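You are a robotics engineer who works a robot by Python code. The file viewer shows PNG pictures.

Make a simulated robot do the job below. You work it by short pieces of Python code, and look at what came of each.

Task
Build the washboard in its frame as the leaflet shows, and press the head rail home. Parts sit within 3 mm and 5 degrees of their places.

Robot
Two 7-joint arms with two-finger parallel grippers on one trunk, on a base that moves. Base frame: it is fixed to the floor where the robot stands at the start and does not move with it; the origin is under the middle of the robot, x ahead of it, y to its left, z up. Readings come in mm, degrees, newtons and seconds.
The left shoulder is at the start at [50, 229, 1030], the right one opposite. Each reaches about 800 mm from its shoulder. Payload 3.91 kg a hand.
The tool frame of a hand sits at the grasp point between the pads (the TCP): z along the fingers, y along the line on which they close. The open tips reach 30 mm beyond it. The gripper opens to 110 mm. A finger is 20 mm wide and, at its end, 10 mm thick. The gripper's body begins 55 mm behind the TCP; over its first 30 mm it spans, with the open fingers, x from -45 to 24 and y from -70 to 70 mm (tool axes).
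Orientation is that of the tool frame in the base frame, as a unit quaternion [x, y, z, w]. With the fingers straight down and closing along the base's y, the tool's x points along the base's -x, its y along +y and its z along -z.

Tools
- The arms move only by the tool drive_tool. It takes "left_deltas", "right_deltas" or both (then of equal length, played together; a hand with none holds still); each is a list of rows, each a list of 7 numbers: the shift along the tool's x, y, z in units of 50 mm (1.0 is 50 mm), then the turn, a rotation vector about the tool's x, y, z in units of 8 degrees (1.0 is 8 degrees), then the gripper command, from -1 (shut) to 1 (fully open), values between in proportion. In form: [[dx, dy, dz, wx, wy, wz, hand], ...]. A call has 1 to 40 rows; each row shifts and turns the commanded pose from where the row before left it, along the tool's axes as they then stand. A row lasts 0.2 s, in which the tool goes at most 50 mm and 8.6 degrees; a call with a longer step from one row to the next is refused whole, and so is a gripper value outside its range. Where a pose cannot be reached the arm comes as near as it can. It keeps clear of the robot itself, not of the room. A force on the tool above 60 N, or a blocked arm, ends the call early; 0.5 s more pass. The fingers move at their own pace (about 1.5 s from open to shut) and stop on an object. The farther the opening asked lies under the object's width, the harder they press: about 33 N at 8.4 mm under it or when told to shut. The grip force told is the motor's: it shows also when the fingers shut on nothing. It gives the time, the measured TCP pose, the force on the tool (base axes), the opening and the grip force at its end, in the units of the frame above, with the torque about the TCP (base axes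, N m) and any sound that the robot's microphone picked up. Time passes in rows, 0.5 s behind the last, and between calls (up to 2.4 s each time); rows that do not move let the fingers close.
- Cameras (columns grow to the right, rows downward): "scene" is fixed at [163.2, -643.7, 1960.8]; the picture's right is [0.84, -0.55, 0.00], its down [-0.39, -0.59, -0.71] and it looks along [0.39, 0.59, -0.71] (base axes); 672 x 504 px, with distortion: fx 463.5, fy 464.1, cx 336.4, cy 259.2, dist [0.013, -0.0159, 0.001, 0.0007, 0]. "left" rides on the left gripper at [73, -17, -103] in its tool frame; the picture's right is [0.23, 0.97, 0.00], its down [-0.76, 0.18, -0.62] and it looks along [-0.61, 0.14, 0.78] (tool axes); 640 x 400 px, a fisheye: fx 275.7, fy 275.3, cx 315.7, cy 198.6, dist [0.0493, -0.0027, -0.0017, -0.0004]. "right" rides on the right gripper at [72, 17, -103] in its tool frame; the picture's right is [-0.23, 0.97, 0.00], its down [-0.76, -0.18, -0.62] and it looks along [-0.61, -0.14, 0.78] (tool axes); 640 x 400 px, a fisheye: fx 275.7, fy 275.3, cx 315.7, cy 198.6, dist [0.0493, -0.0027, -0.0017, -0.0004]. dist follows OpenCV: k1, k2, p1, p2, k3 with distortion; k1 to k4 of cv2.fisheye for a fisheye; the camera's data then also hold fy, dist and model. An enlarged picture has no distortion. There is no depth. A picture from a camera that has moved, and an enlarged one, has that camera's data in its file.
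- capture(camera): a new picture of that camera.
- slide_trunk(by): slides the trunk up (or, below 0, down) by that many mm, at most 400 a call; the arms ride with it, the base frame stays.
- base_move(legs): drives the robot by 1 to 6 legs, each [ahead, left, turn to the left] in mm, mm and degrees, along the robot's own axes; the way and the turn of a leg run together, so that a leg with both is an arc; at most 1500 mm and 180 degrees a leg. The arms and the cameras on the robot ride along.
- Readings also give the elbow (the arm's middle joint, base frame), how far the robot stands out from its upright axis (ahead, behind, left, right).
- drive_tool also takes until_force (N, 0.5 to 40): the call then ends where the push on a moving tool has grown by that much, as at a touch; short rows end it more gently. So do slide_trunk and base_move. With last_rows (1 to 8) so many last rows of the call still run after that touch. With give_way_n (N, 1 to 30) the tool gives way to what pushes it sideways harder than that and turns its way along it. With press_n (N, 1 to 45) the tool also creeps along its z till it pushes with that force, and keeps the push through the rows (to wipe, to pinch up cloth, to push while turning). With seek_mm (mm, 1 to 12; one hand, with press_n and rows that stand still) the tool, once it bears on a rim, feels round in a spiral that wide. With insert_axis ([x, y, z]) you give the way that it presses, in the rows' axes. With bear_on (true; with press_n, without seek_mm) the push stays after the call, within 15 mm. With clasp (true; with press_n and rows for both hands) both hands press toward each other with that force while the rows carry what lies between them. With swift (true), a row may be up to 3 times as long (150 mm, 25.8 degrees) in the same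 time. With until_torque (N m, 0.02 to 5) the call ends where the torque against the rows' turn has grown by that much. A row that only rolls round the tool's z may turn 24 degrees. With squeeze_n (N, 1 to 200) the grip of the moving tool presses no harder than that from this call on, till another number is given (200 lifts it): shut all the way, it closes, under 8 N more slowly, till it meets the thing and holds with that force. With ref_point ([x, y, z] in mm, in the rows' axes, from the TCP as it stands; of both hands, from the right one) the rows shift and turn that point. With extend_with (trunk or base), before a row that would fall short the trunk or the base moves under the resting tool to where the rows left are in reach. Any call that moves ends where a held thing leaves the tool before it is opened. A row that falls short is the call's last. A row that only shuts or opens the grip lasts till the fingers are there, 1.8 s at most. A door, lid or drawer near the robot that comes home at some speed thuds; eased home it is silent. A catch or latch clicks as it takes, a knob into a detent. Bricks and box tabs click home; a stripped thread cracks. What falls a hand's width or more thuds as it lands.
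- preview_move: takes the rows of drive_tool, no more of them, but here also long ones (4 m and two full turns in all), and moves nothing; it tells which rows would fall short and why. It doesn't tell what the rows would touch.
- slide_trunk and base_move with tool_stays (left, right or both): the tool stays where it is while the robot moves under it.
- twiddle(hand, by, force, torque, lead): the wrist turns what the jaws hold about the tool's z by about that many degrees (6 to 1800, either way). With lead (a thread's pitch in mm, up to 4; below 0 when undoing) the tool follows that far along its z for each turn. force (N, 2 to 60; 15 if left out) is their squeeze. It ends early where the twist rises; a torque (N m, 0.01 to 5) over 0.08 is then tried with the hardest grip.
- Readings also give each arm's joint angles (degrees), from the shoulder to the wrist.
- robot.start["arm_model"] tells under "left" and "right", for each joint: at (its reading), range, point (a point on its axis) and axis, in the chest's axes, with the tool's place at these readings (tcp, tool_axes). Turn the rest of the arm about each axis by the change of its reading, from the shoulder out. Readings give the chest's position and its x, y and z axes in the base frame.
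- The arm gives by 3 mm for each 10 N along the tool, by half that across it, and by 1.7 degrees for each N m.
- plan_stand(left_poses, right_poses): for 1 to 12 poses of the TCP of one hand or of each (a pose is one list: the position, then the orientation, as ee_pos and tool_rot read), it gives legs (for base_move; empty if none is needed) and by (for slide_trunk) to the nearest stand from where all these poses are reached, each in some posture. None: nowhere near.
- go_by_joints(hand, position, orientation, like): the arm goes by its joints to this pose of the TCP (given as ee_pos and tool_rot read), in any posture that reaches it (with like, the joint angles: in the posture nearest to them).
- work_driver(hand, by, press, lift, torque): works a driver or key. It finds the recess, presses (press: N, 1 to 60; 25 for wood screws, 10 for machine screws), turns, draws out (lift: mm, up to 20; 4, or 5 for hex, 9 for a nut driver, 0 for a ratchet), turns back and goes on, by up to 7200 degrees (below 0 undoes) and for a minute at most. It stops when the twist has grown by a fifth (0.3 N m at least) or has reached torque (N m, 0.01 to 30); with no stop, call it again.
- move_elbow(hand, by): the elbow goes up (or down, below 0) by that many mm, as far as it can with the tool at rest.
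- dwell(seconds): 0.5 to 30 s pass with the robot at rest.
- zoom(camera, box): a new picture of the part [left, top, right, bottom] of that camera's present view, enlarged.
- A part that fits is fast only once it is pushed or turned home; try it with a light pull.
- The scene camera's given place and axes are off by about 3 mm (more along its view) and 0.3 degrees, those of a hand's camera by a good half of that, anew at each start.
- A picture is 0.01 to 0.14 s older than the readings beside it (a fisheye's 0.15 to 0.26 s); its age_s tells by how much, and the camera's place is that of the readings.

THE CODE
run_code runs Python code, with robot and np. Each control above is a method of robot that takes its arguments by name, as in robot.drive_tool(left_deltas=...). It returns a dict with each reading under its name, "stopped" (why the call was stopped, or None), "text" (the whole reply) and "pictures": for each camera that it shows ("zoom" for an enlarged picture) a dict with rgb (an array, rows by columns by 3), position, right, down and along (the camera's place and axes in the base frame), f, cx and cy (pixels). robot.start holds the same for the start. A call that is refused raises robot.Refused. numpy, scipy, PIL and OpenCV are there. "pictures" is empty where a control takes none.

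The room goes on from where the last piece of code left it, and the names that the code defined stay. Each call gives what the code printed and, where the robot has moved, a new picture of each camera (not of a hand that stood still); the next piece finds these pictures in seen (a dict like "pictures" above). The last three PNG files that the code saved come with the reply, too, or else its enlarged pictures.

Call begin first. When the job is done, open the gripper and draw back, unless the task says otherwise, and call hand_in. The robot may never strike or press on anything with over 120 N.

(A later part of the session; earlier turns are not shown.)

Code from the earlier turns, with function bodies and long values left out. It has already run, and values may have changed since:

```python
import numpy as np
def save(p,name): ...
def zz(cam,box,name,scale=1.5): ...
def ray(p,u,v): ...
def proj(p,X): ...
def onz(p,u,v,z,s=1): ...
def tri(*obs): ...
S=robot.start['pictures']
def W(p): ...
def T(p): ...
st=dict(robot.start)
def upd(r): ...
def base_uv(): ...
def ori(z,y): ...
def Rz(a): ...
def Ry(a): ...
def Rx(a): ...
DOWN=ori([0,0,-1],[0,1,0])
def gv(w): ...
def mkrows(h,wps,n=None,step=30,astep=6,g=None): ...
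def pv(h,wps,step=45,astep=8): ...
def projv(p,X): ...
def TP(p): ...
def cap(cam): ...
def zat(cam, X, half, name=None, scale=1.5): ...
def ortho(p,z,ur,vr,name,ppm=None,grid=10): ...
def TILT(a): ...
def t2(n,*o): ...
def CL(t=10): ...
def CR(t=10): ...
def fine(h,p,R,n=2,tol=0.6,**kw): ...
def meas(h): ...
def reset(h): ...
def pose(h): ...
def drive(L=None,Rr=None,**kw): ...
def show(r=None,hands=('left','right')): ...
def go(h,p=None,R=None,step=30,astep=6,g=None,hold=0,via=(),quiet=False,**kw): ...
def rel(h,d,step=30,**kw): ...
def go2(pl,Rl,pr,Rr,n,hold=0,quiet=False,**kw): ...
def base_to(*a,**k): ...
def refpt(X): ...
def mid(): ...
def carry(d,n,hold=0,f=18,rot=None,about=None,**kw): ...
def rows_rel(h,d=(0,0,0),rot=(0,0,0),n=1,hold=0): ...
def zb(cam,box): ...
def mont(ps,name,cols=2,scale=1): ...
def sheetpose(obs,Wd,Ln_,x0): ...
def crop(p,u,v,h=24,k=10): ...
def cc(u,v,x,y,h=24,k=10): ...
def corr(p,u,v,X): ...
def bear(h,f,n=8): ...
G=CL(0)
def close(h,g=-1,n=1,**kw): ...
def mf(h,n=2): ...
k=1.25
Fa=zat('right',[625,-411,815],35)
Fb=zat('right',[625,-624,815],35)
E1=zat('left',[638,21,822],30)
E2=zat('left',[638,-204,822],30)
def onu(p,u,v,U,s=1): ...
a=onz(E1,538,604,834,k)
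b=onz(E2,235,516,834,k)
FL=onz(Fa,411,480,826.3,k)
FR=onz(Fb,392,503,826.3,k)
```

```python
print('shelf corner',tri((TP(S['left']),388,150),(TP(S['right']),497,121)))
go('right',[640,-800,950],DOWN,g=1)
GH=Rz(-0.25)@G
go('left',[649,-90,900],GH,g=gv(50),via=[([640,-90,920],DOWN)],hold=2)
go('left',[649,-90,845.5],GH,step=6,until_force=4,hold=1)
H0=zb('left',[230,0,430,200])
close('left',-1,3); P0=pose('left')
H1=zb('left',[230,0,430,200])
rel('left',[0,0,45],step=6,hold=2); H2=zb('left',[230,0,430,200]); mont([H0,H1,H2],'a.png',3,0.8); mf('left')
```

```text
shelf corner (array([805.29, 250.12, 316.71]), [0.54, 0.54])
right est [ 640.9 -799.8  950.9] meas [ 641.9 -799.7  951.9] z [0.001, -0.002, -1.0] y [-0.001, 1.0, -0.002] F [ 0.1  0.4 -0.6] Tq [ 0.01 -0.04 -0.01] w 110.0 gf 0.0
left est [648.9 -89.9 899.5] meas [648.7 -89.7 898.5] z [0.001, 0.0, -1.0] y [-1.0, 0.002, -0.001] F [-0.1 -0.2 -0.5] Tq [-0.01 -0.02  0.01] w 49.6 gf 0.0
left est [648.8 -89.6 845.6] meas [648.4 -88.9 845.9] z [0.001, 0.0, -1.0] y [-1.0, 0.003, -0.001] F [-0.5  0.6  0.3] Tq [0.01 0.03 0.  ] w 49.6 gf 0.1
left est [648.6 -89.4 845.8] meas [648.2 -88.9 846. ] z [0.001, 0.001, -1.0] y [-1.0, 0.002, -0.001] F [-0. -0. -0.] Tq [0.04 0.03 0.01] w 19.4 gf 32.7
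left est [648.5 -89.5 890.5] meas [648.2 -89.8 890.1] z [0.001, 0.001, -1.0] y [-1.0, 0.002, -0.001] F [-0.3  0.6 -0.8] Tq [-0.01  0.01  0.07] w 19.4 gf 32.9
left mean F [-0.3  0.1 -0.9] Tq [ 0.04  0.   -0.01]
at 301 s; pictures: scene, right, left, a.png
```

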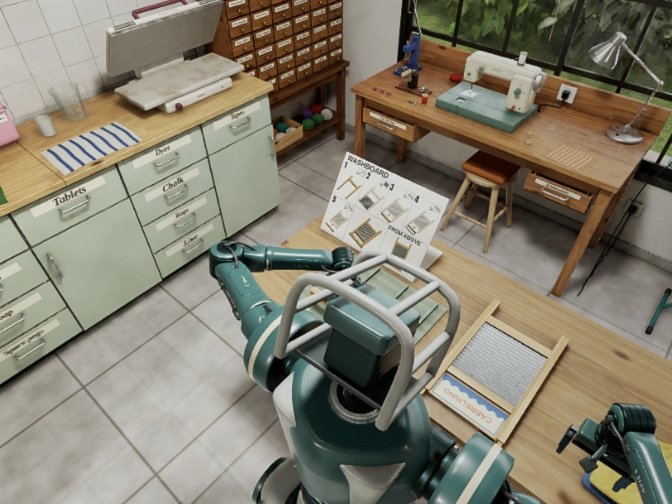

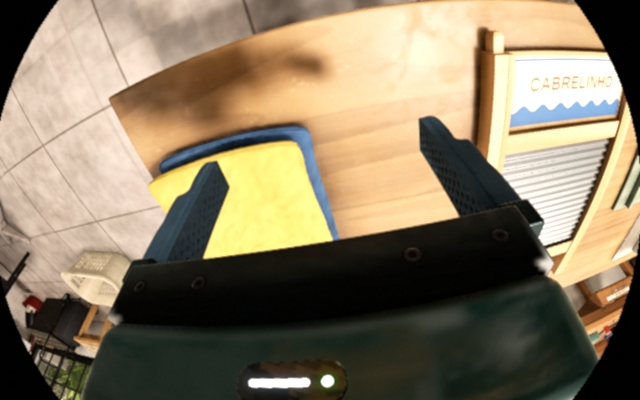

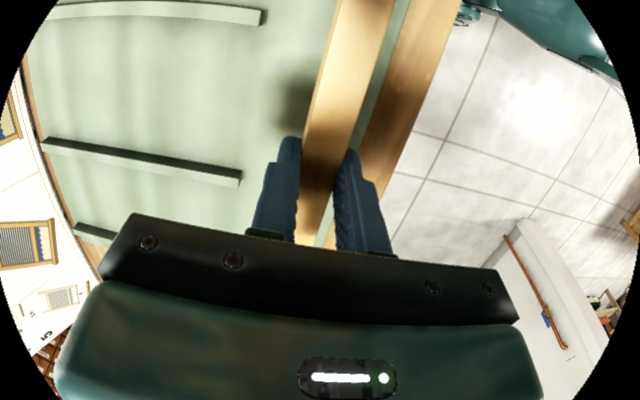

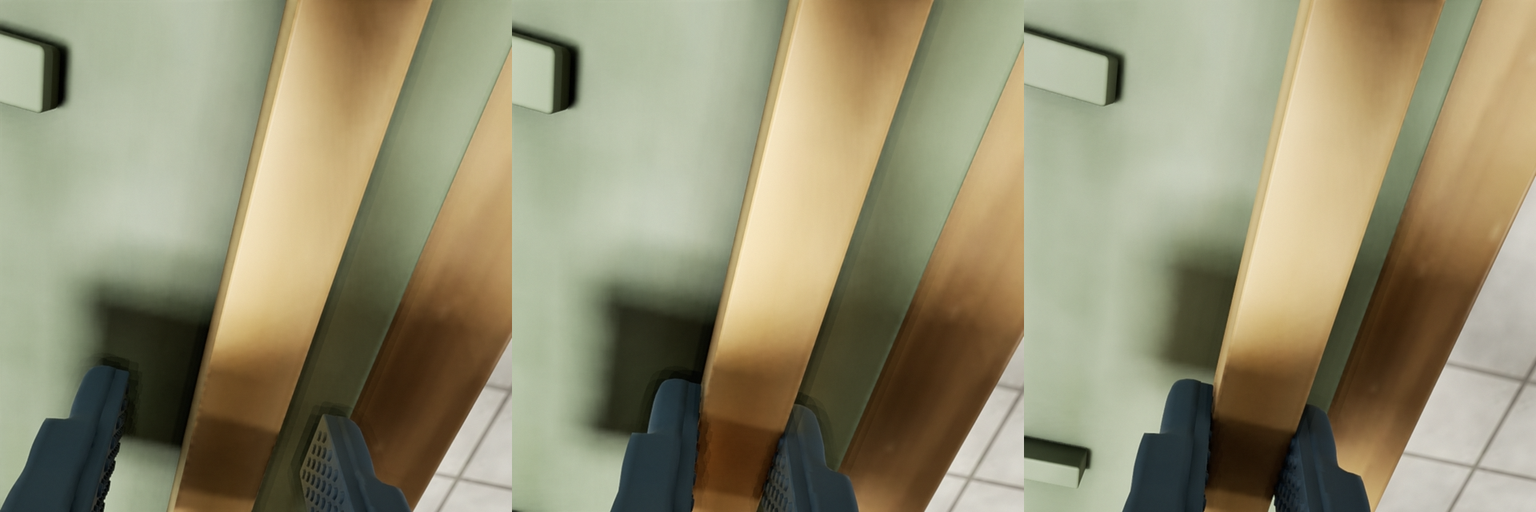

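```python
G3=Rz(0.4)@G
go('left',[590,-516.5,880],G3,step=25,hold=1)
go('left',[590,-516.5,840],G3,step=5,until_force=3,hold=1)
go('right',[660,-730,900],DOWN,hold=2)
K1=zat('right',[605,-635,818],35,'a.png')
```

```text
left est [ 589.6 -516.3  880.3] meas [ 589.1 -516.   880.6] z [0.001, -0.001, -1.0] y [-1.0, -0.005, -0.001] F [-0.1  1.4 -1. ] Tq [-0.02 -0.    0.  ] w 19.4 gf 32.8
left est [ 590.1 -516.2  839.6] meas [ 590.2 -515.7  839. ] z [0.0, -0.0, -1.0] y [-1.0, -0.007, 0.0] F [ 0.  -0.6  0.1] Tq [-0.01 -0.01  0.01] w 19.4 gf 33.4
right est [ 659.  -730.   900.1] meas [ 657.8 -729.9  900.3] z [0.001, -0.003, -1.0] y [-0.0, 1.0, -0.003] F [ 0.   0.5 -0.1] Tq [-0.01  0.   -0.01] w 110.0 gf 0.0
at 308 s; pictures: scene, right, left, a.png
```

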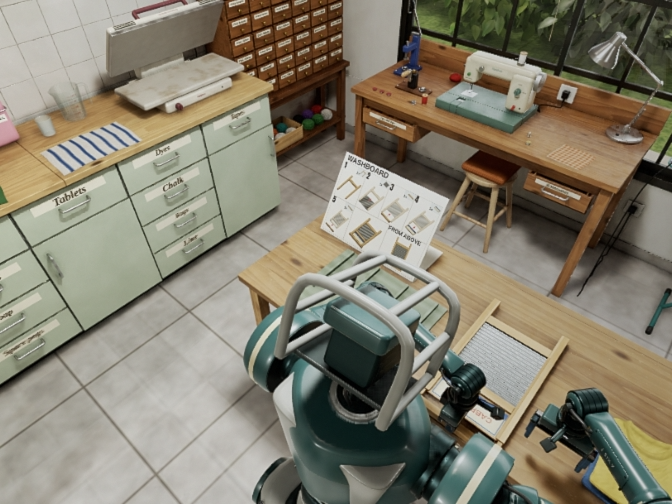

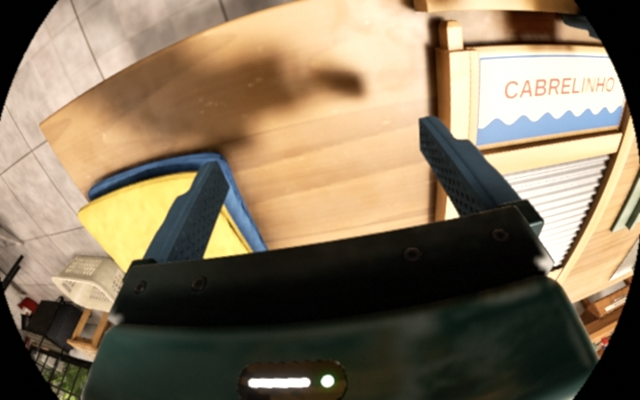

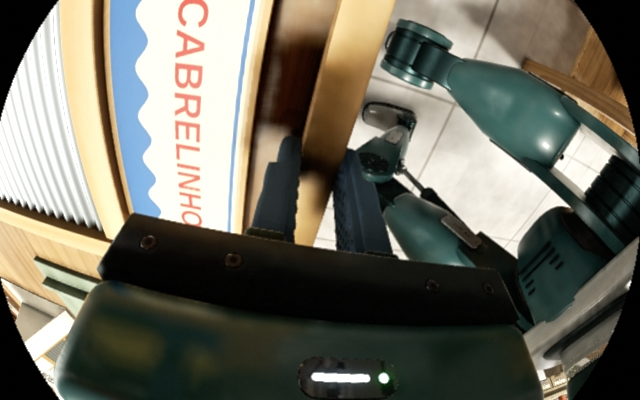

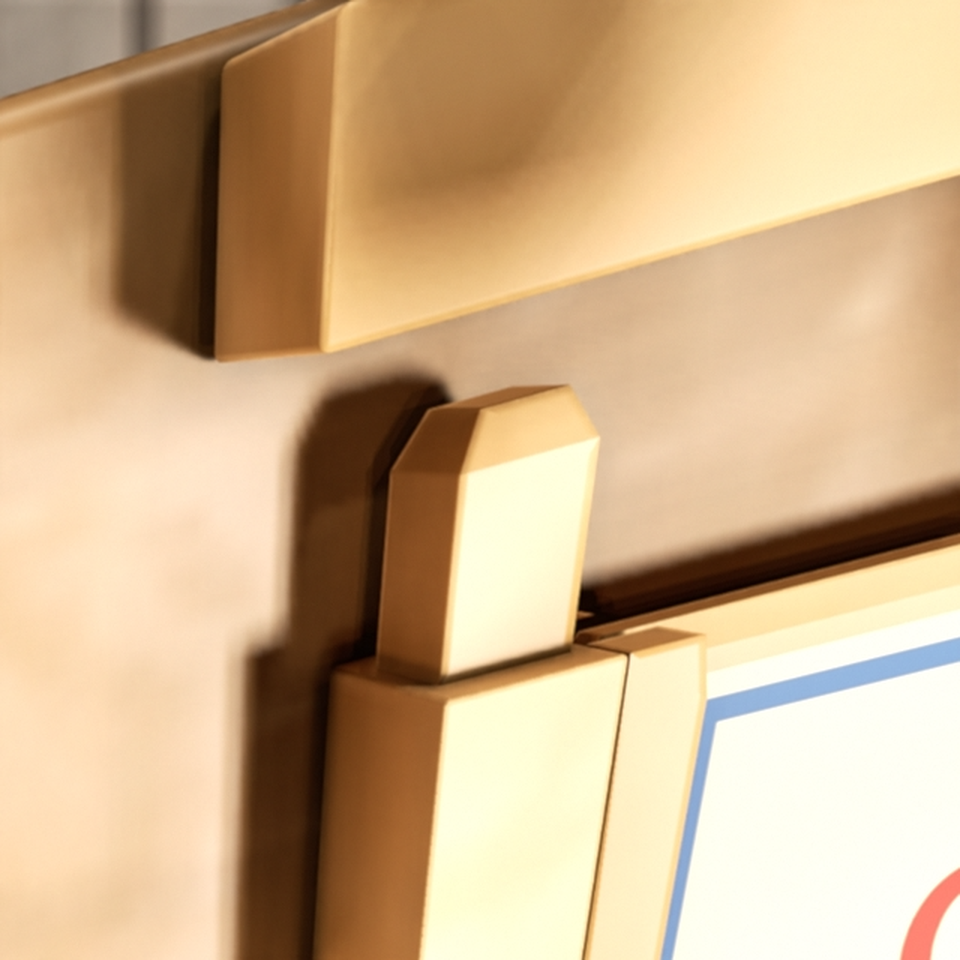

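```python
go('right',[625,-810,890],DOWN,hold=2)
K2=zat('right',[605,-640,815],35,'a.png')
```

```text
right est [ 624.2 -810.7  889.9] meas [ 623.2 -811.5  889.7] z [-0.001, 0.003, -1.0] y [-0.001, 1.0, 0.003] F [ 0.1 -0.4 -0. ] Tq [0.01 0.01 0.02] w 110.0 gf 0.1
at 309 s; pictures: scene, right, a.png
```

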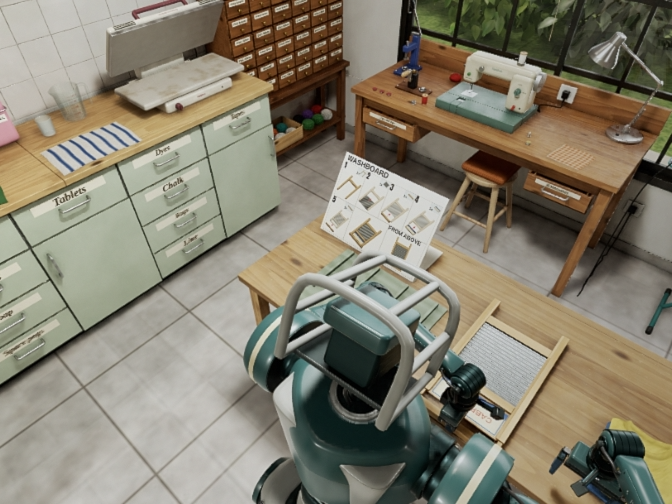

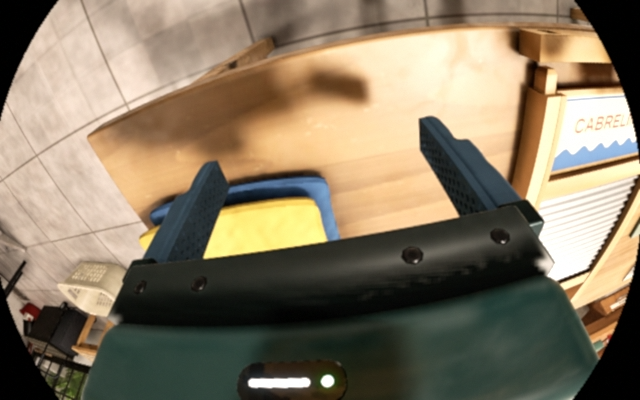

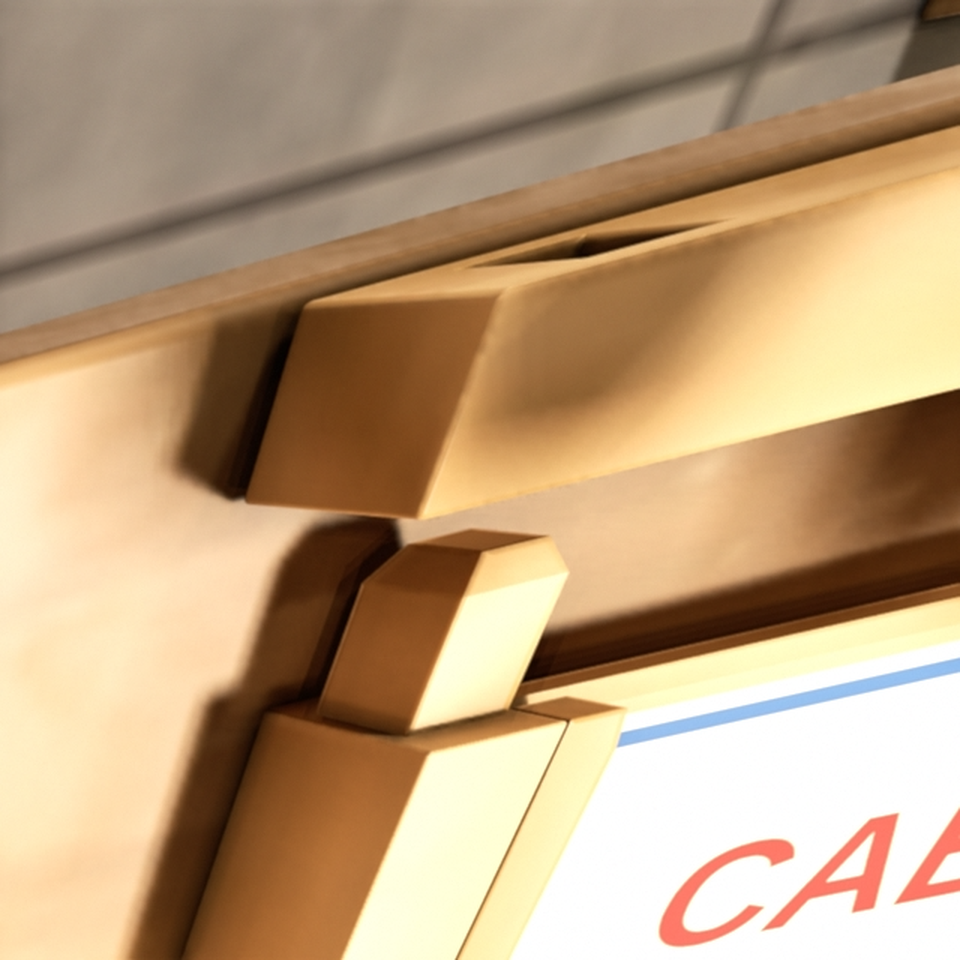

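```python
a=t2('stile top outer',(K1,444,702,1.5),(K2,427,753,1.5))
b=t2('stile bot outer',(K1,332,671,1.5),(K2,266,713,1.5))
c=t2('rail top front',(K1,324,352,1.5),(K2,421,519,1.5))
d=t2('rail bot front',(K1,216,361,1.5),(K2,244,501,1.5))
e=t2('tenon top outer',(K1,461,476,1.5),(K2,466,593,1.5))
f=t2('tenon top inner',(K1,599,437,1.5),(K2,569,573,1.5))
print('top',c-a,'bot',d-b,'rail end to tenon centre',(e+f)/2-c)
```

```text
stile top outer [ 625.1 -635.   826.6] [0.4, 0.4]
stile bot outer [ 625.4 -635.   801.3] [0.43, 0.43]
rail top front [ 597.7 -647.3  827.4] [0.24, 0.24]
rail bot front [ 597.8 -647.1  801.5] [0.16, 0.16]
tenon top outer [ 609.2 -632.9  820.7] [0.14, 0.14]
tenon top inner [ 609.2 -622.3  821.2] [0.41, 0.41]
top [-27.36 -12.32   0.85] bot [-27.56 -12.08   0.17] rail end to tenon centre [11.5  19.76 -6.48]
at 309 s; pictures: none, as the robot has not moved
```

```python
rel('left',[3,1.3,-0.3],step=2,hold=1)
r=rel('left',[12,0.1,0],step=0.8,until_force=3,hold=2); mf('left')
K3=zat('right',[610,-640,815],35); K4=zb('left',[230,0,430,200]); mont([K3,K4],'a.png',scale=1.25)
zat('scene',[615,-405,815],45,'b.png',1)
```

```text
left est [ 592.8 -514.7  839. ] meas [ 592.1 -514.3  838.3] z [0.0, -0.0, -1.0] y [-1.0, -0.007, -0.0] F [ 0.4 -0.4 -1.4] Tq [ 0.01  0.02 -0.02] w 19.4 gf 33.1
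left est [ 604.7 -514.7  838.9] meas [ 604.5 -515.1  838.6] z [0.0, -0.001, -1.0] y [-1.0, -0.007, -0.0] F [-0.4  0.2 -2.6] Tq [-0.01  0.07 -0.01] w 19.4 gf 33.2
left mean F [-0.8  0.7 -2.5] Tq [0.01 0.05 0.02]
at 315 s; pictures: scene, left, a.png, b.png
```

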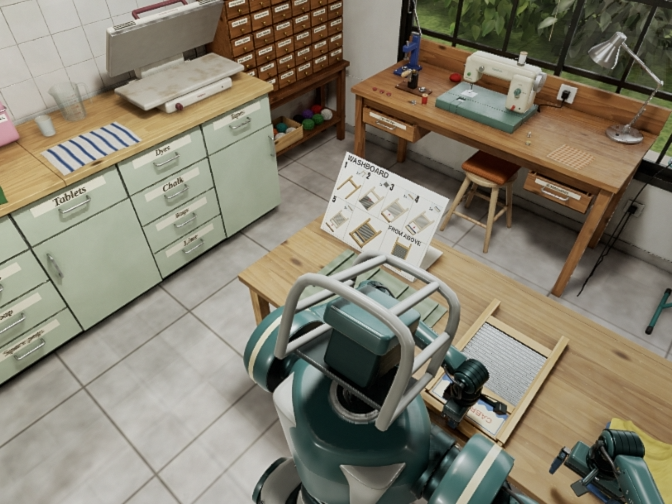

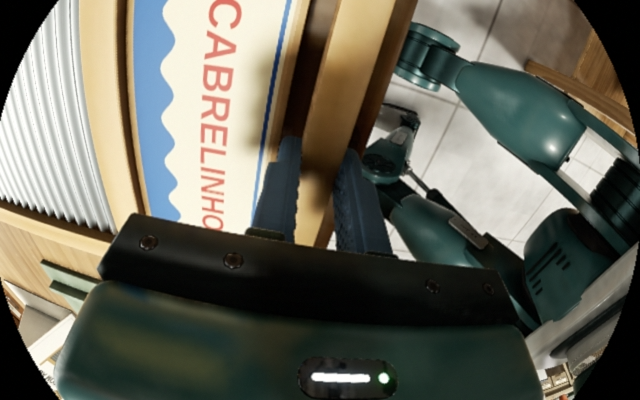

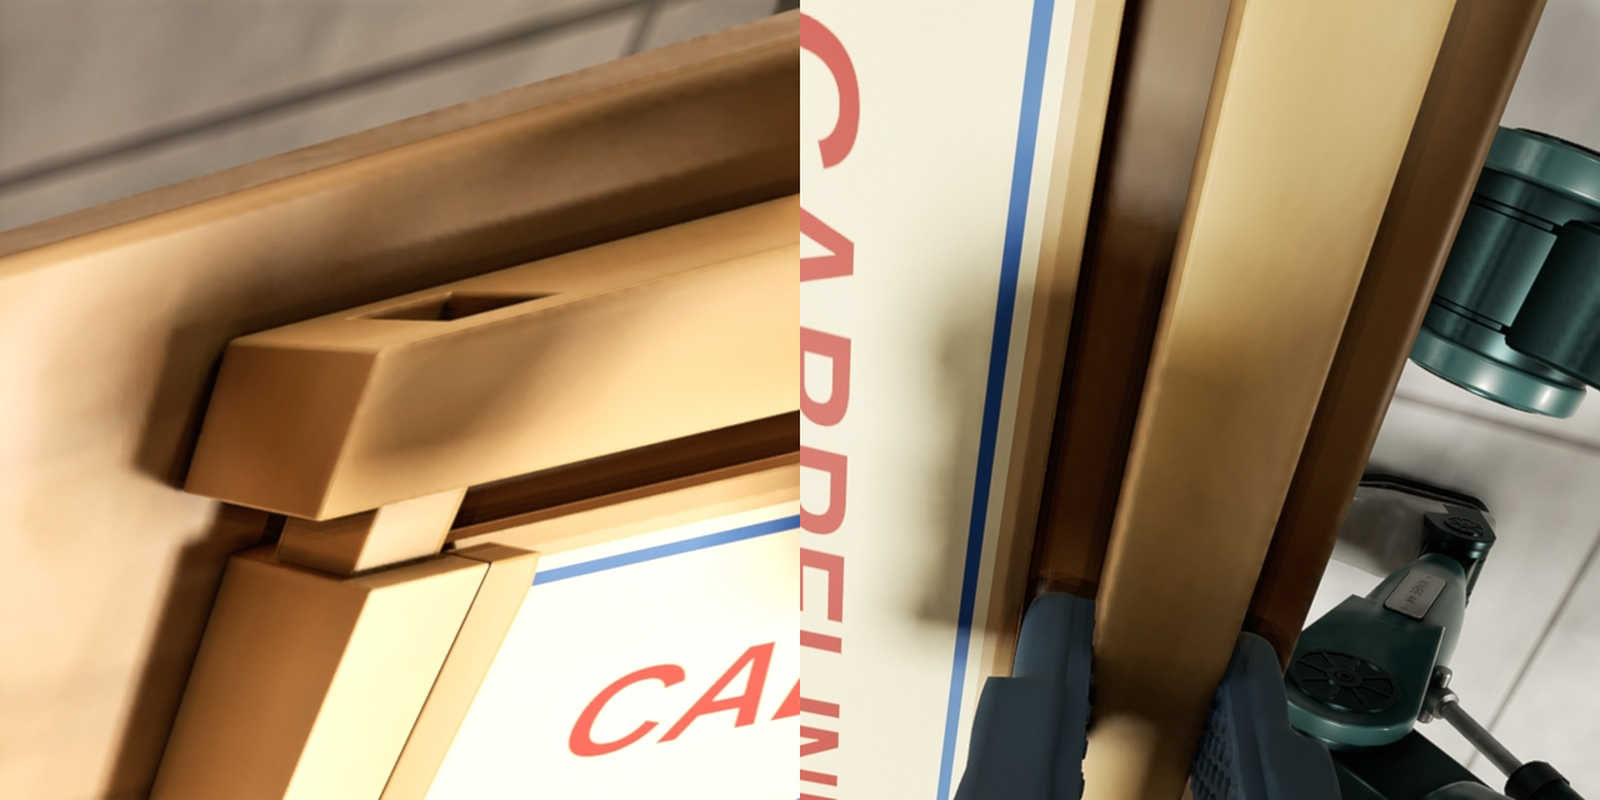

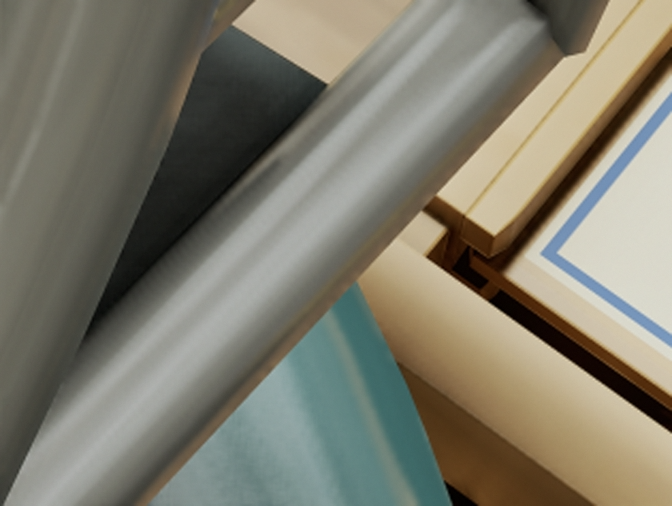

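```python
rel('left',[0,0,-0.9],hold=1); mf('left',1)
close('left',gv(24),2); mf('left',1)
rel('left',[-0.3,0,50],step=4,hold=1,until_force=4)
go('left',[600,-480,930],G,g=gv(90))
go('right',[700,-720,950],DOWN,g=gv(90))
r=base_to(292,-345); show(r)
TB=TILT(22)
pv('right',[([985,-515,900],TB),([985,-515,835],TB)])
pv('left',[([570,-517,900],DOWN),([570,-517,836],DOWN),([600,-517,836],DOWN)])
```

```text
left est [ 604.7 -514.8  838.1] meas [ 604.8 -515.1  838.6] z [0.0, -0.001, -1.0] y [-1.0, -0.007, -0.0] F [ 0.9 -0.5 -0.3] Tq [-0.01  0.    0.04] w 19.4 gf 33.2
left mean F [ 0.1  0.3 -0.6] Tq [0.   0.01 0.01]
left est [ 604.7 -514.9  838.2] meas [ 604.7 -515.1  838.4] z [0.001, -0.001, -1.0] y [-1.0, -0.006, -0.001] F [-0.1  0.2 -0.2] Tq [ 0.02 -0.01 -0.03] w 23.9 gf 0.0
left mean F [-0.  0.  0.] Tq [ 0.02  0.   -0.02]
left est [ 604.3 -514.9  887.8] meas [ 604.  -515.1  886.9] z [0.001, -0.001, -1.0] y [-1.0, -0.006, -0.001] F [ 0.1 -0.7  0.8] Tq [-0.    0.03 -0.02] w 23.9 gf 0.0
left est [ 600.9 -479.8  930.2] meas [ 602.6 -479.4  930.7] z [0.0, -0.001, -1.0] y [-1.0, 0.0, -0.0] F [-0.2  0.1  0.2] Tq [-0.03  0.04  0.01] w 89.7 gf 0.1
right est [ 700.9 -720.6  949.9] meas [ 701.8 -721.2  949.8] z [-0.0, -0.001, -1.0] y [0.0, 1.0, -0.001] F [-0.4  1.1  0. ] Tq [-0.02 -0.03  0.02] w 89.8 gf 0.0
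base [ 292.6 -345.5    0.3] None
left est [ 617.  -398.4  929.2] meas [ 617.  -398.4  929.2] z [0.001, -0.002, -1.0] y [-1.0, 0.001, -0.001] F [-0.4  0.1 -0.2] Tq [-0.02  0.01 -0.02] w 89.7 gf 0.1
right est [ 718.7 -640.   949.4] meas [ 718.7 -640.   949.4] z [-0.0, -0.002, -1.0] y [-0.001, 1.0, -0.002] F [ 0.1  0.1 -0.9] Tq [-0.01 -0.02  0.  ] w 89.8 gf 0.1
every row is in reach
every row is in reach
at 325 s; pictures: scene, right, left
```

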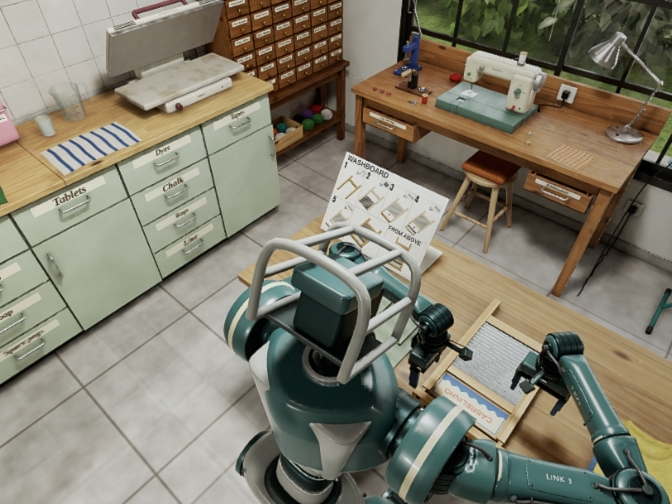

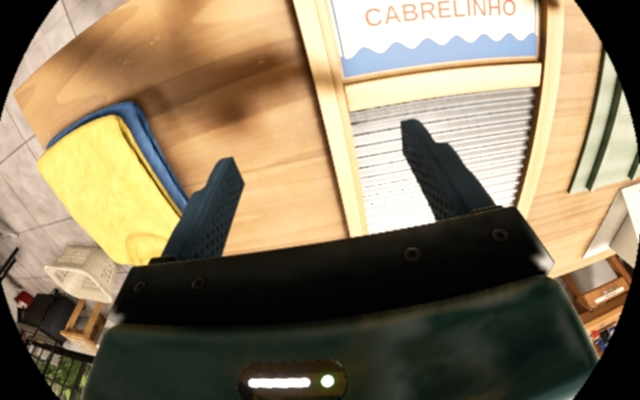

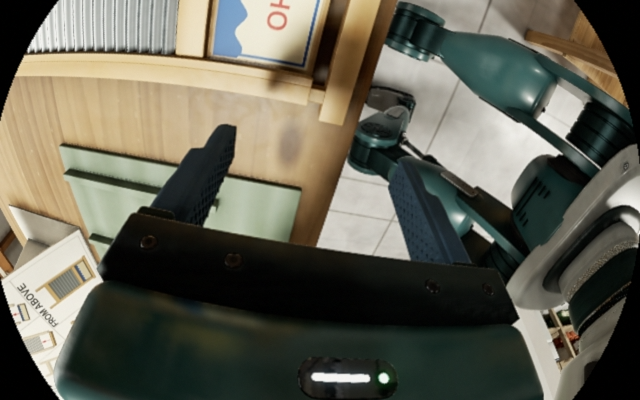

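```python
go('left',[565,-450,920],DOWN,g=gv(100))
go('right',[985,-515,900],TB,g=gv(100),via=[([850,-560,950],TILT(12))],step=25,hold=2)
c=cap('right'); ortho(zb('right',[130,20,510,250]),826.3,(860,1080),(-660,-370),'a.png',grid=10); print(st['right_joint angles'],st['chest position'],st['stands out'])
```

```text
left est [ 564.  -449.   921.2] meas [ 563.3 -448.3  922.2] z [0.002, -0.001, -1.0] y [0.003, 1.0, -0.001] F [ 0.3  0.3 -0.6] Tq [-0.    0.03 -0.03] w 99.7 gf 0.1
right est [ 983.2 -514.6  900.6] meas [ 982.  -514.4  901. ] z [0.375, -0.0, -0.927] y [0.001, 1.0, 0.0] F [ 0.5 -0.6 -0.1] Tq [ 0.02 -0.01  0.02] w 100.0 gf 0.2
[81.3, 17.6, -86.2, 47.4, -108.8, 66.3, -146.8] [373.5, -258.6, 1149.3] [710.0, 295.0, 295.0, 367.0]
at 332 s; pictures: scene, right, left, a.png
```

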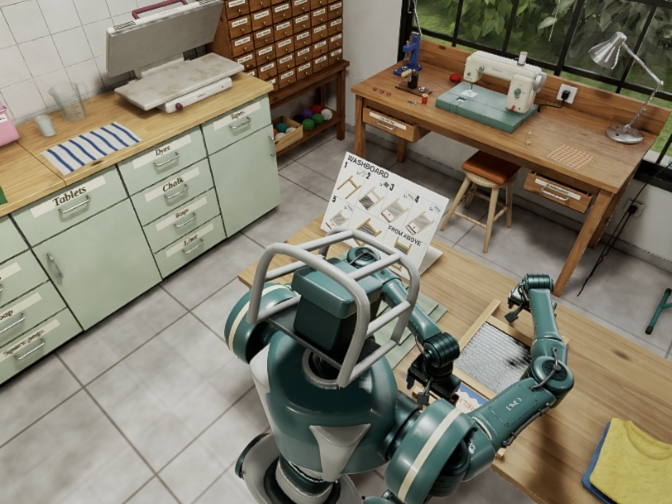

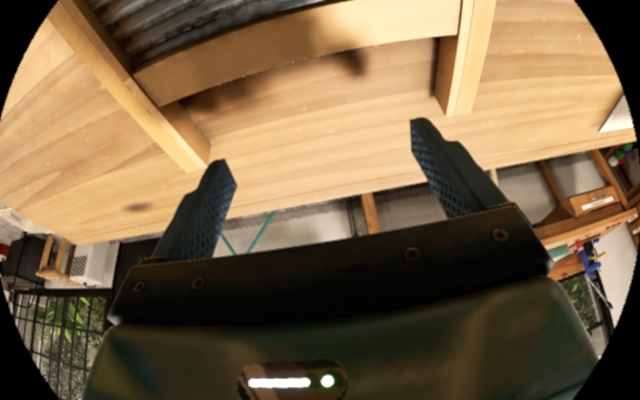

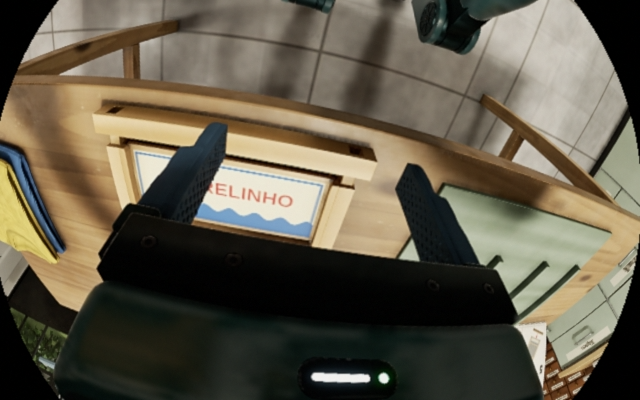

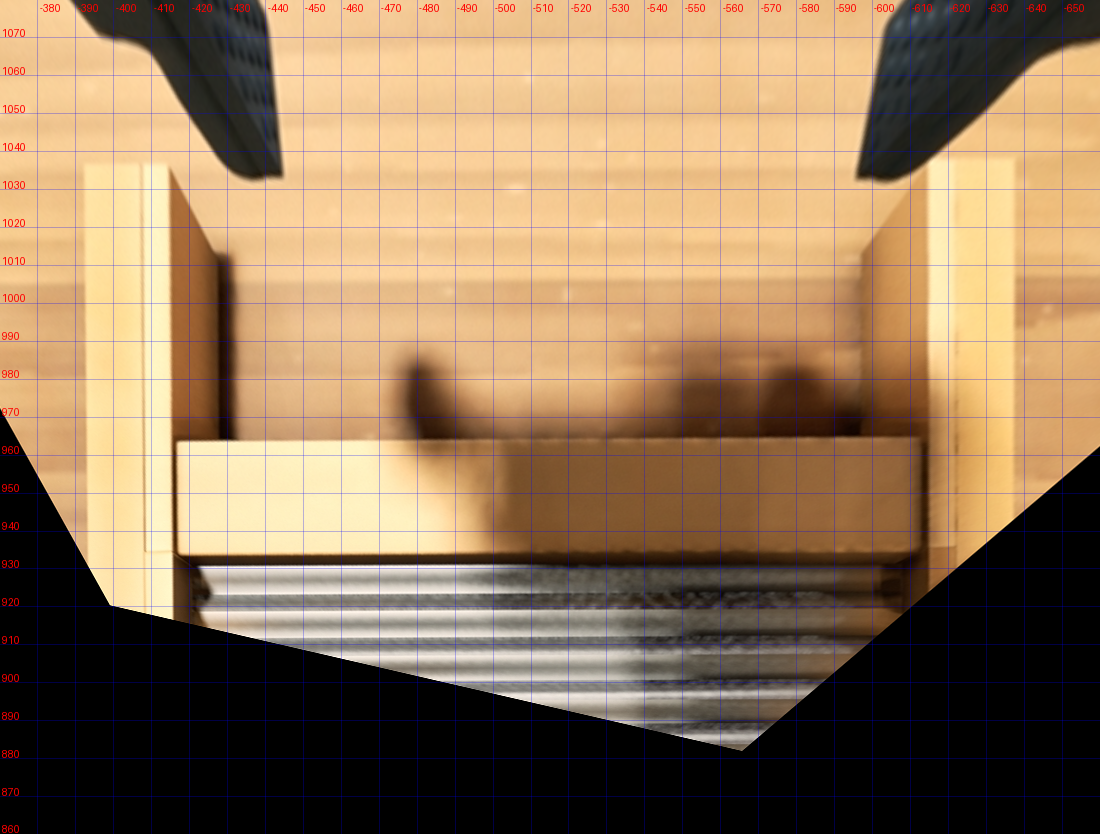

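```python
TB2=Rz(0.4)@TB; DL=Rz(0.4)@DOWN
go('right',[985,-514.5,837],TB2,step=8,until_force=4,hold=1)
go('right',[971.5,-514.5,837],TB2,step=1,until_force=2,hold=1)
go('left',[570,-516,890],DL)
go('left',[570,-516,836],DL,step=8,until_force=4,hold=1)
go('left',[582,-516,836],DL,step=2,until_force=2.5,hold=1)
M1=zat('left',[612,-402,826],30); M2=zat('left',[612,-632,826],30); mont([M1,M2],'a.png',scale=1.25)
```

```text
right est [ 985.6 -515.2  836.8] meas [ 986.3 -515.9  836.5] z [0.375, 0.004, -0.927] y [-0.007, 1.0, 0.001] F [0.2 0.3 1.1] Tq [ 0.01 -0.02  0.01] w 100.0 gf 0.0
STOPPED: stopped in row 16 (right hand): the force on the tool changed by as much as was asked; the commanded pose now lies on the row's line, as far along as the tool got
right est [ 972.  -515.8  836. ] meas [ 972.  -515.8  836. ] z [0.377, 0.005, -0.926] y [-0.006, 1.0, 0.003] F [0.2 0.1 0.4] Tq [-0.01  0.   -0.04] w 100.0 gf 0.1
left est [ 570.6 -516.1  889.9] meas [ 571.3 -516.3  889.8] z [0.001, -0.0, -1.0] y [-0.008, 1.0, -0.0] F [ 0.3 -0.1  0.1] Tq [ 0.03 -0.02  0.01] w 99.7 gf 0.1
left est [ 570.  -515.7  835.8] meas [ 570.1 -515.3  835.6] z [0.001, -0.001, -1.0] y [-0.007, 1.0, -0.001] F [ 0.  -0.7 -0.3] Tq [0.   0.01 0.01] w 99.7 gf 0.1
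left est [ 581.5 -515.7  835.6] meas [ 580.4 -515.1  834.9] z [0.001, -0.001, -1.0] y [-0.007, 1.0, -0.001] F [ 0.6  0.2 -0.3] Tq [-0.   -0.01 -0.01] w 99.7 gf 0.0
at 344 s; pictures: scene, right, left, a.png
```

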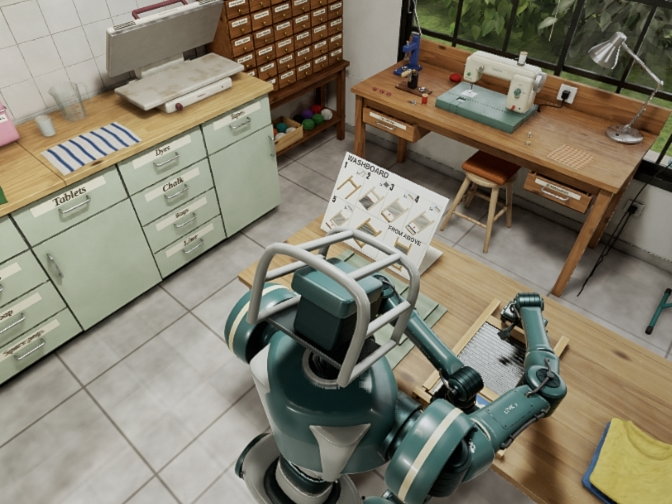

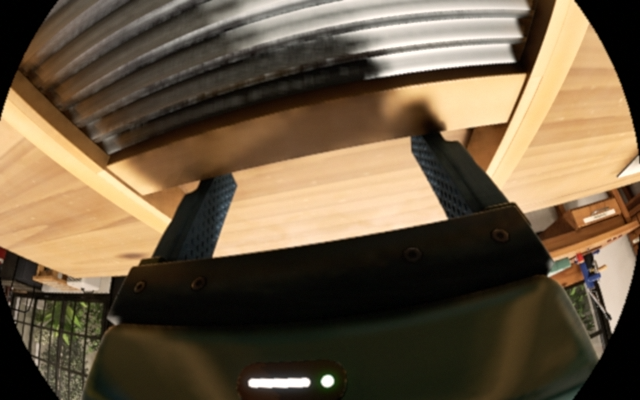

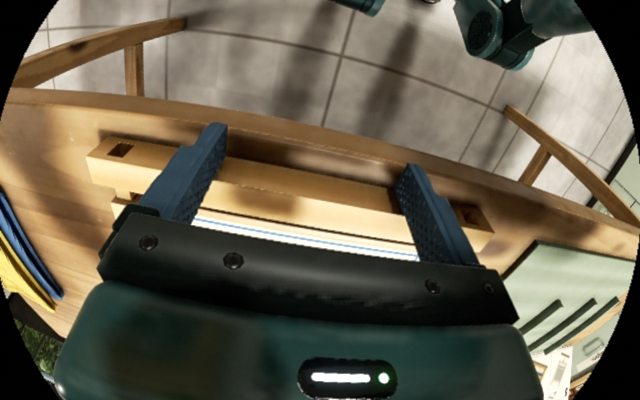

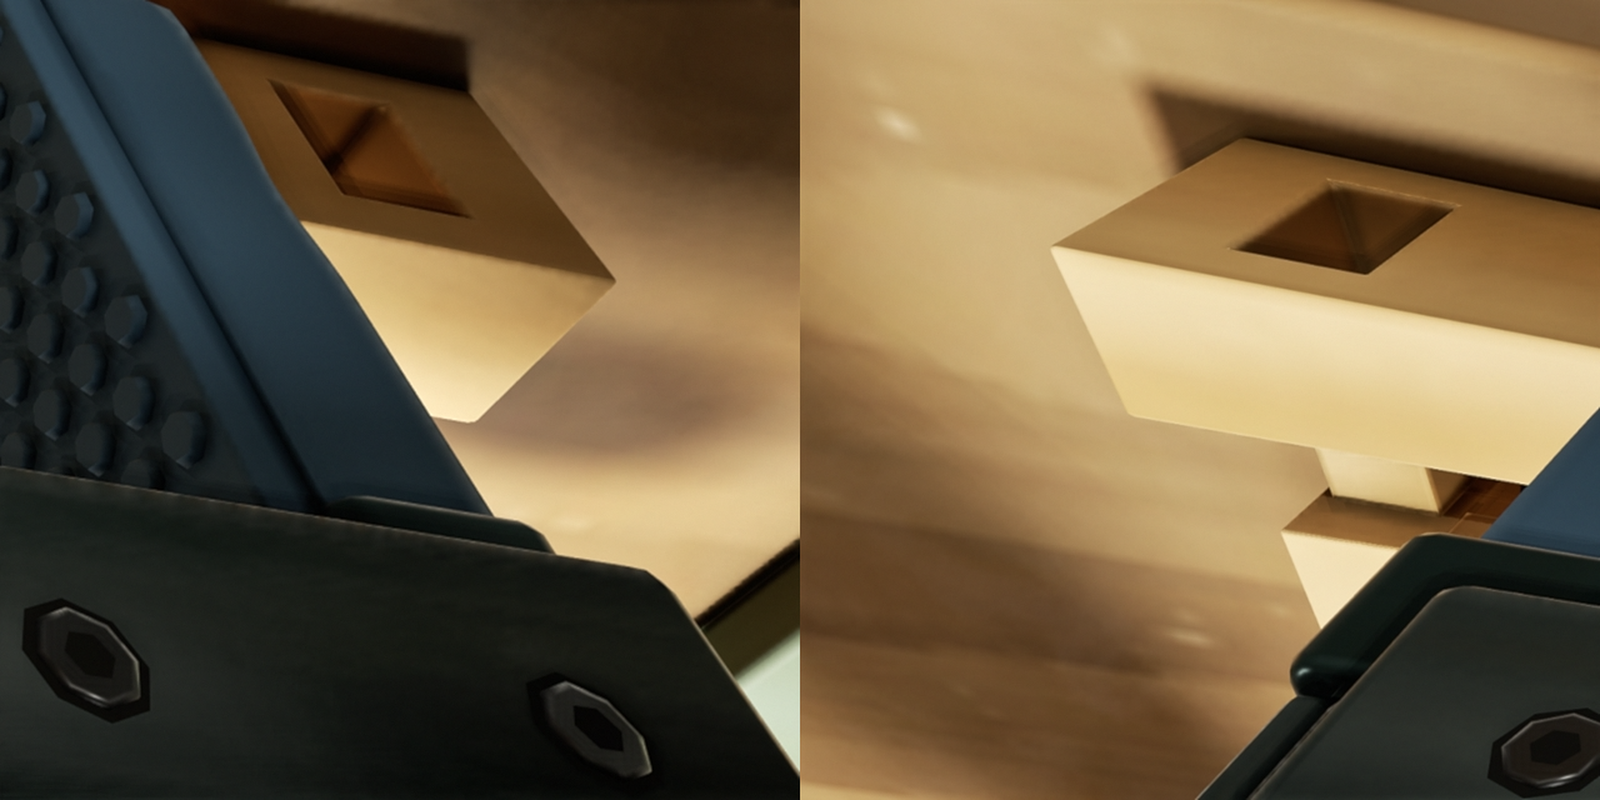

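```python
close('left',gv(66),1)
r=rel('left',[22,0.15,0],step=0.8,until_force=12); print(r['text']); show(r)
M1=zat('left',[618,-402,826],30); M2=zat('left',[618,-632,826],30); mont([M1,M2],'a.png',scale=1.25)
```

```text
left est [ 581.2 -515.5  835.4] meas [ 580.4 -515.1  834.9] z [0.001, -0.001, -1.0] y [-0.007, 1.0, -0.001] F [-0.1 -0.   0.1] Tq [ 0.06  0.02 -0.01] w 66.0 gf 0.2
left est [ 602.1 -515.8  835.8] meas [ 599.5 -516.9  836.8] z [-0.002, -0.002, -1.0] y [-0.006, 1.0, -0.002] F [-10.4   1.2  -0.3] Tq [-0.03  0.13  0.14] w 66.0 gf 0.0
  >> heard: snap
t: 351.6
left_ee_pos: [712.8, -344.1, 836.8]
left_tool_rot: [-0.133, 0.991, -0.002, -0.005]
left_force: [-10.4, -1.5, -0.3]
left_wrist_torque: [-0.06, 0.12, 0.14]
left_grip_width: 66.0
left_grip_force: 0.0
left_joint angles: [75.3, -16.0, -99.8, 80.3, -102.4, 82.0, -81.7]
left_elbow: [659.6, -48.7, 1071.8]
right_ee_pos: [1074.8, -244.4, 838.5]
right_tool_rot: [-0.132, 0.972, 0.027, 0.194]
right_force: [6.5, 1.6, 0.6]
right_wrist_torque: [-0.01, -0.08, -0.04]
right_grip_width: 100.0
right_grip_force: 0.0
right_joint angles: [75.6, 17.2, -88.1, 46.3, -111.0, 59.6, -145.8]
right_elbow: [782.4, -460.7, 1074.5]
left joints allow a turn about the tool's z of: [90.0, -270.0]
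trunk travel left (down, up): [-369.0, 134.0]
robot x, y, heading: [372.1, -257.6, 15.4]
stands out: [701.0, 295.0, 295.0, 363.0]
chest position: [373.1, -258.4, 1149.3]
chest axes: [[0.9643, 0.2647, 0.0005], [-0.2647, 0.9643, -0.0002], [-0.0005, 0.0, 1.0]]
heard: snap
left est [ 602.1 -515.8  835.8] meas [ 599.5 -516.9  836.8] z [-0.002, -0.002, -1.0] y [-0.006, 1.0, -0.002] F [-10.4   1.2  -0.3] Tq [-0.03  0.13  0.14] w 66.0 gf 0.0
right est [ 974.9 -514.3  838.5] meas [ 974.9 -514.3  838.5] z [0.384, 0.004, -0.923] y [-0.008, 1.0, 0.001] F [ 6.7 -0.1  0.6] Tq [-0.03 -0.07 -0.04] w 100.0 gf 0.0
  >> heard: snap
at 352 s; pictures: scene, left, a.png
```

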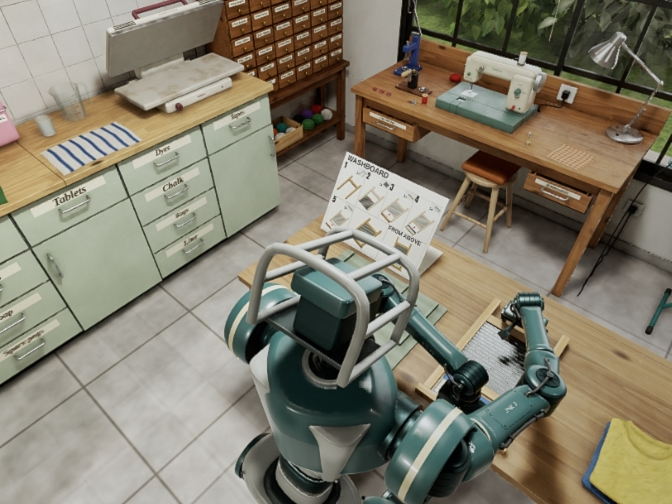

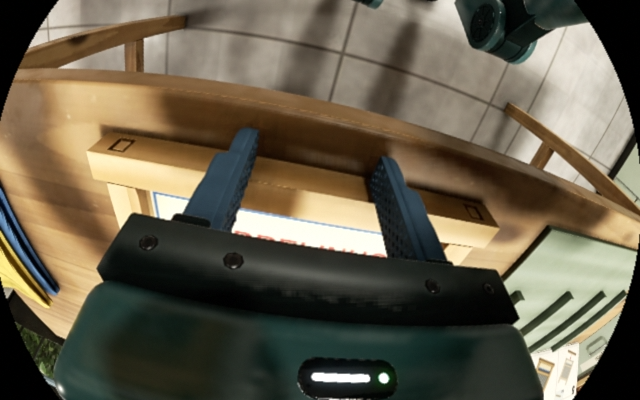

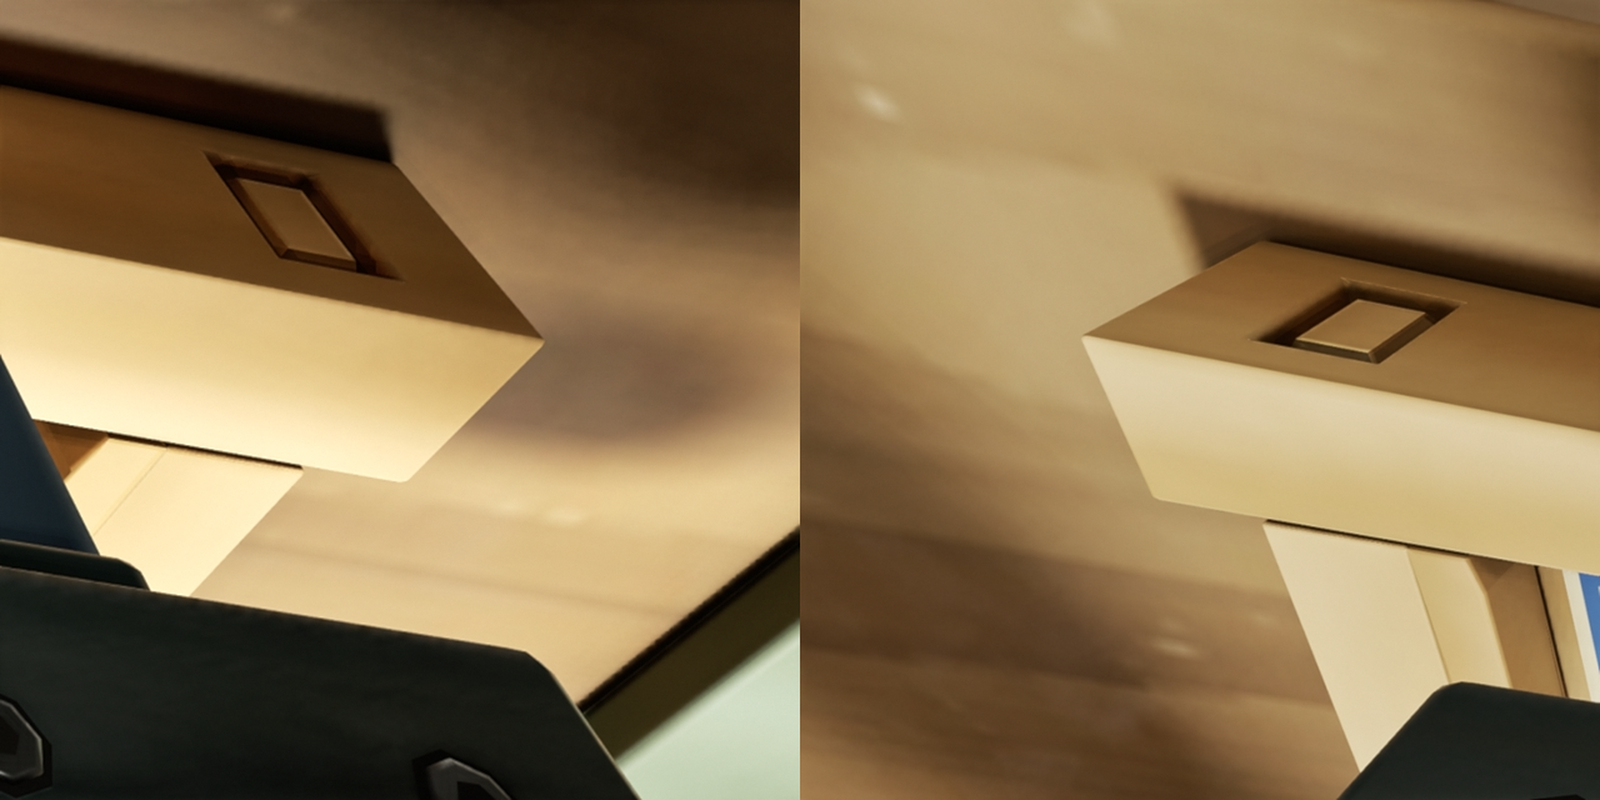

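```python
r=rel('left',[10,0.07,0],step=0.8,until_force=16); show(r); print([l for l in r['text'].split('\n') if 'heard' in l])
M1=zat('left',[622,-402,826],30); M2=zat('left',[622,-632,826],30); mont([M1,M2],'a.png',scale=1.25)
r=drive(rows_rel('left',(-25,0,0),n=12,hold=1)); reset('left'); reset('right'); show(r)
```

```text
left off by [-9.2 -0.7  0.9] [-0.   1.   0.2]
left est [ 602.9 -516.4  836.7] meas [ 602.9 -516.4  836.7] z [-0.02, -0.001, -1.0] y [-0.003, 1.0, -0.001] F [-19.8   1.7   1.8] Tq [0.05 0.17 0.24] w 66.0 gf 0.1
left est [ 602.9 -516.4  836.7] meas [ 602.9 -516.4  836.7] z [-0.02, -0.001, -1.0] y [-0.003, 1.0, -0.001] F [-19.8   1.7   1.8] Tq [0.05 0.17 0.24] w 66.0 gf 0.1
right est [ 974.9 -514.3  838.5] meas [ 977.2 -514.7  840.5] z [0.384, 0.004, -0.923] y [-0.008, 1.0, 0.001] F [13.7  0.3  4.3] Tq [-0.07 -0.24  0.03] w 100.0 gf 0.0
[]
left off by [12.8 -0.2 -1. ] [ 0.  -1.  -0.1]
left est [ 590.7 -516.6  835.7] meas [ 590.7 -516.6  835.7] z [-0.002, -0.002, -1.0] y [-0.005, 1.0, -0.002] F [-0.6 -0.4 -0.3] Tq [-0.02  0.04  0.  ] w 66.0 gf 0.0
right est [ 973.5 -514.1  838.4] meas [ 973.5 -514.1  838.4] z [0.384, 0.004, -0.923] y [-0.006, 1.0, 0.002] F [ 4.5 -0.3  4.6] Tq [ 0.01 -0.08  0.  ] w 100.0 gf 0.2
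at 357 s; pictures: scene, left, a.png
```

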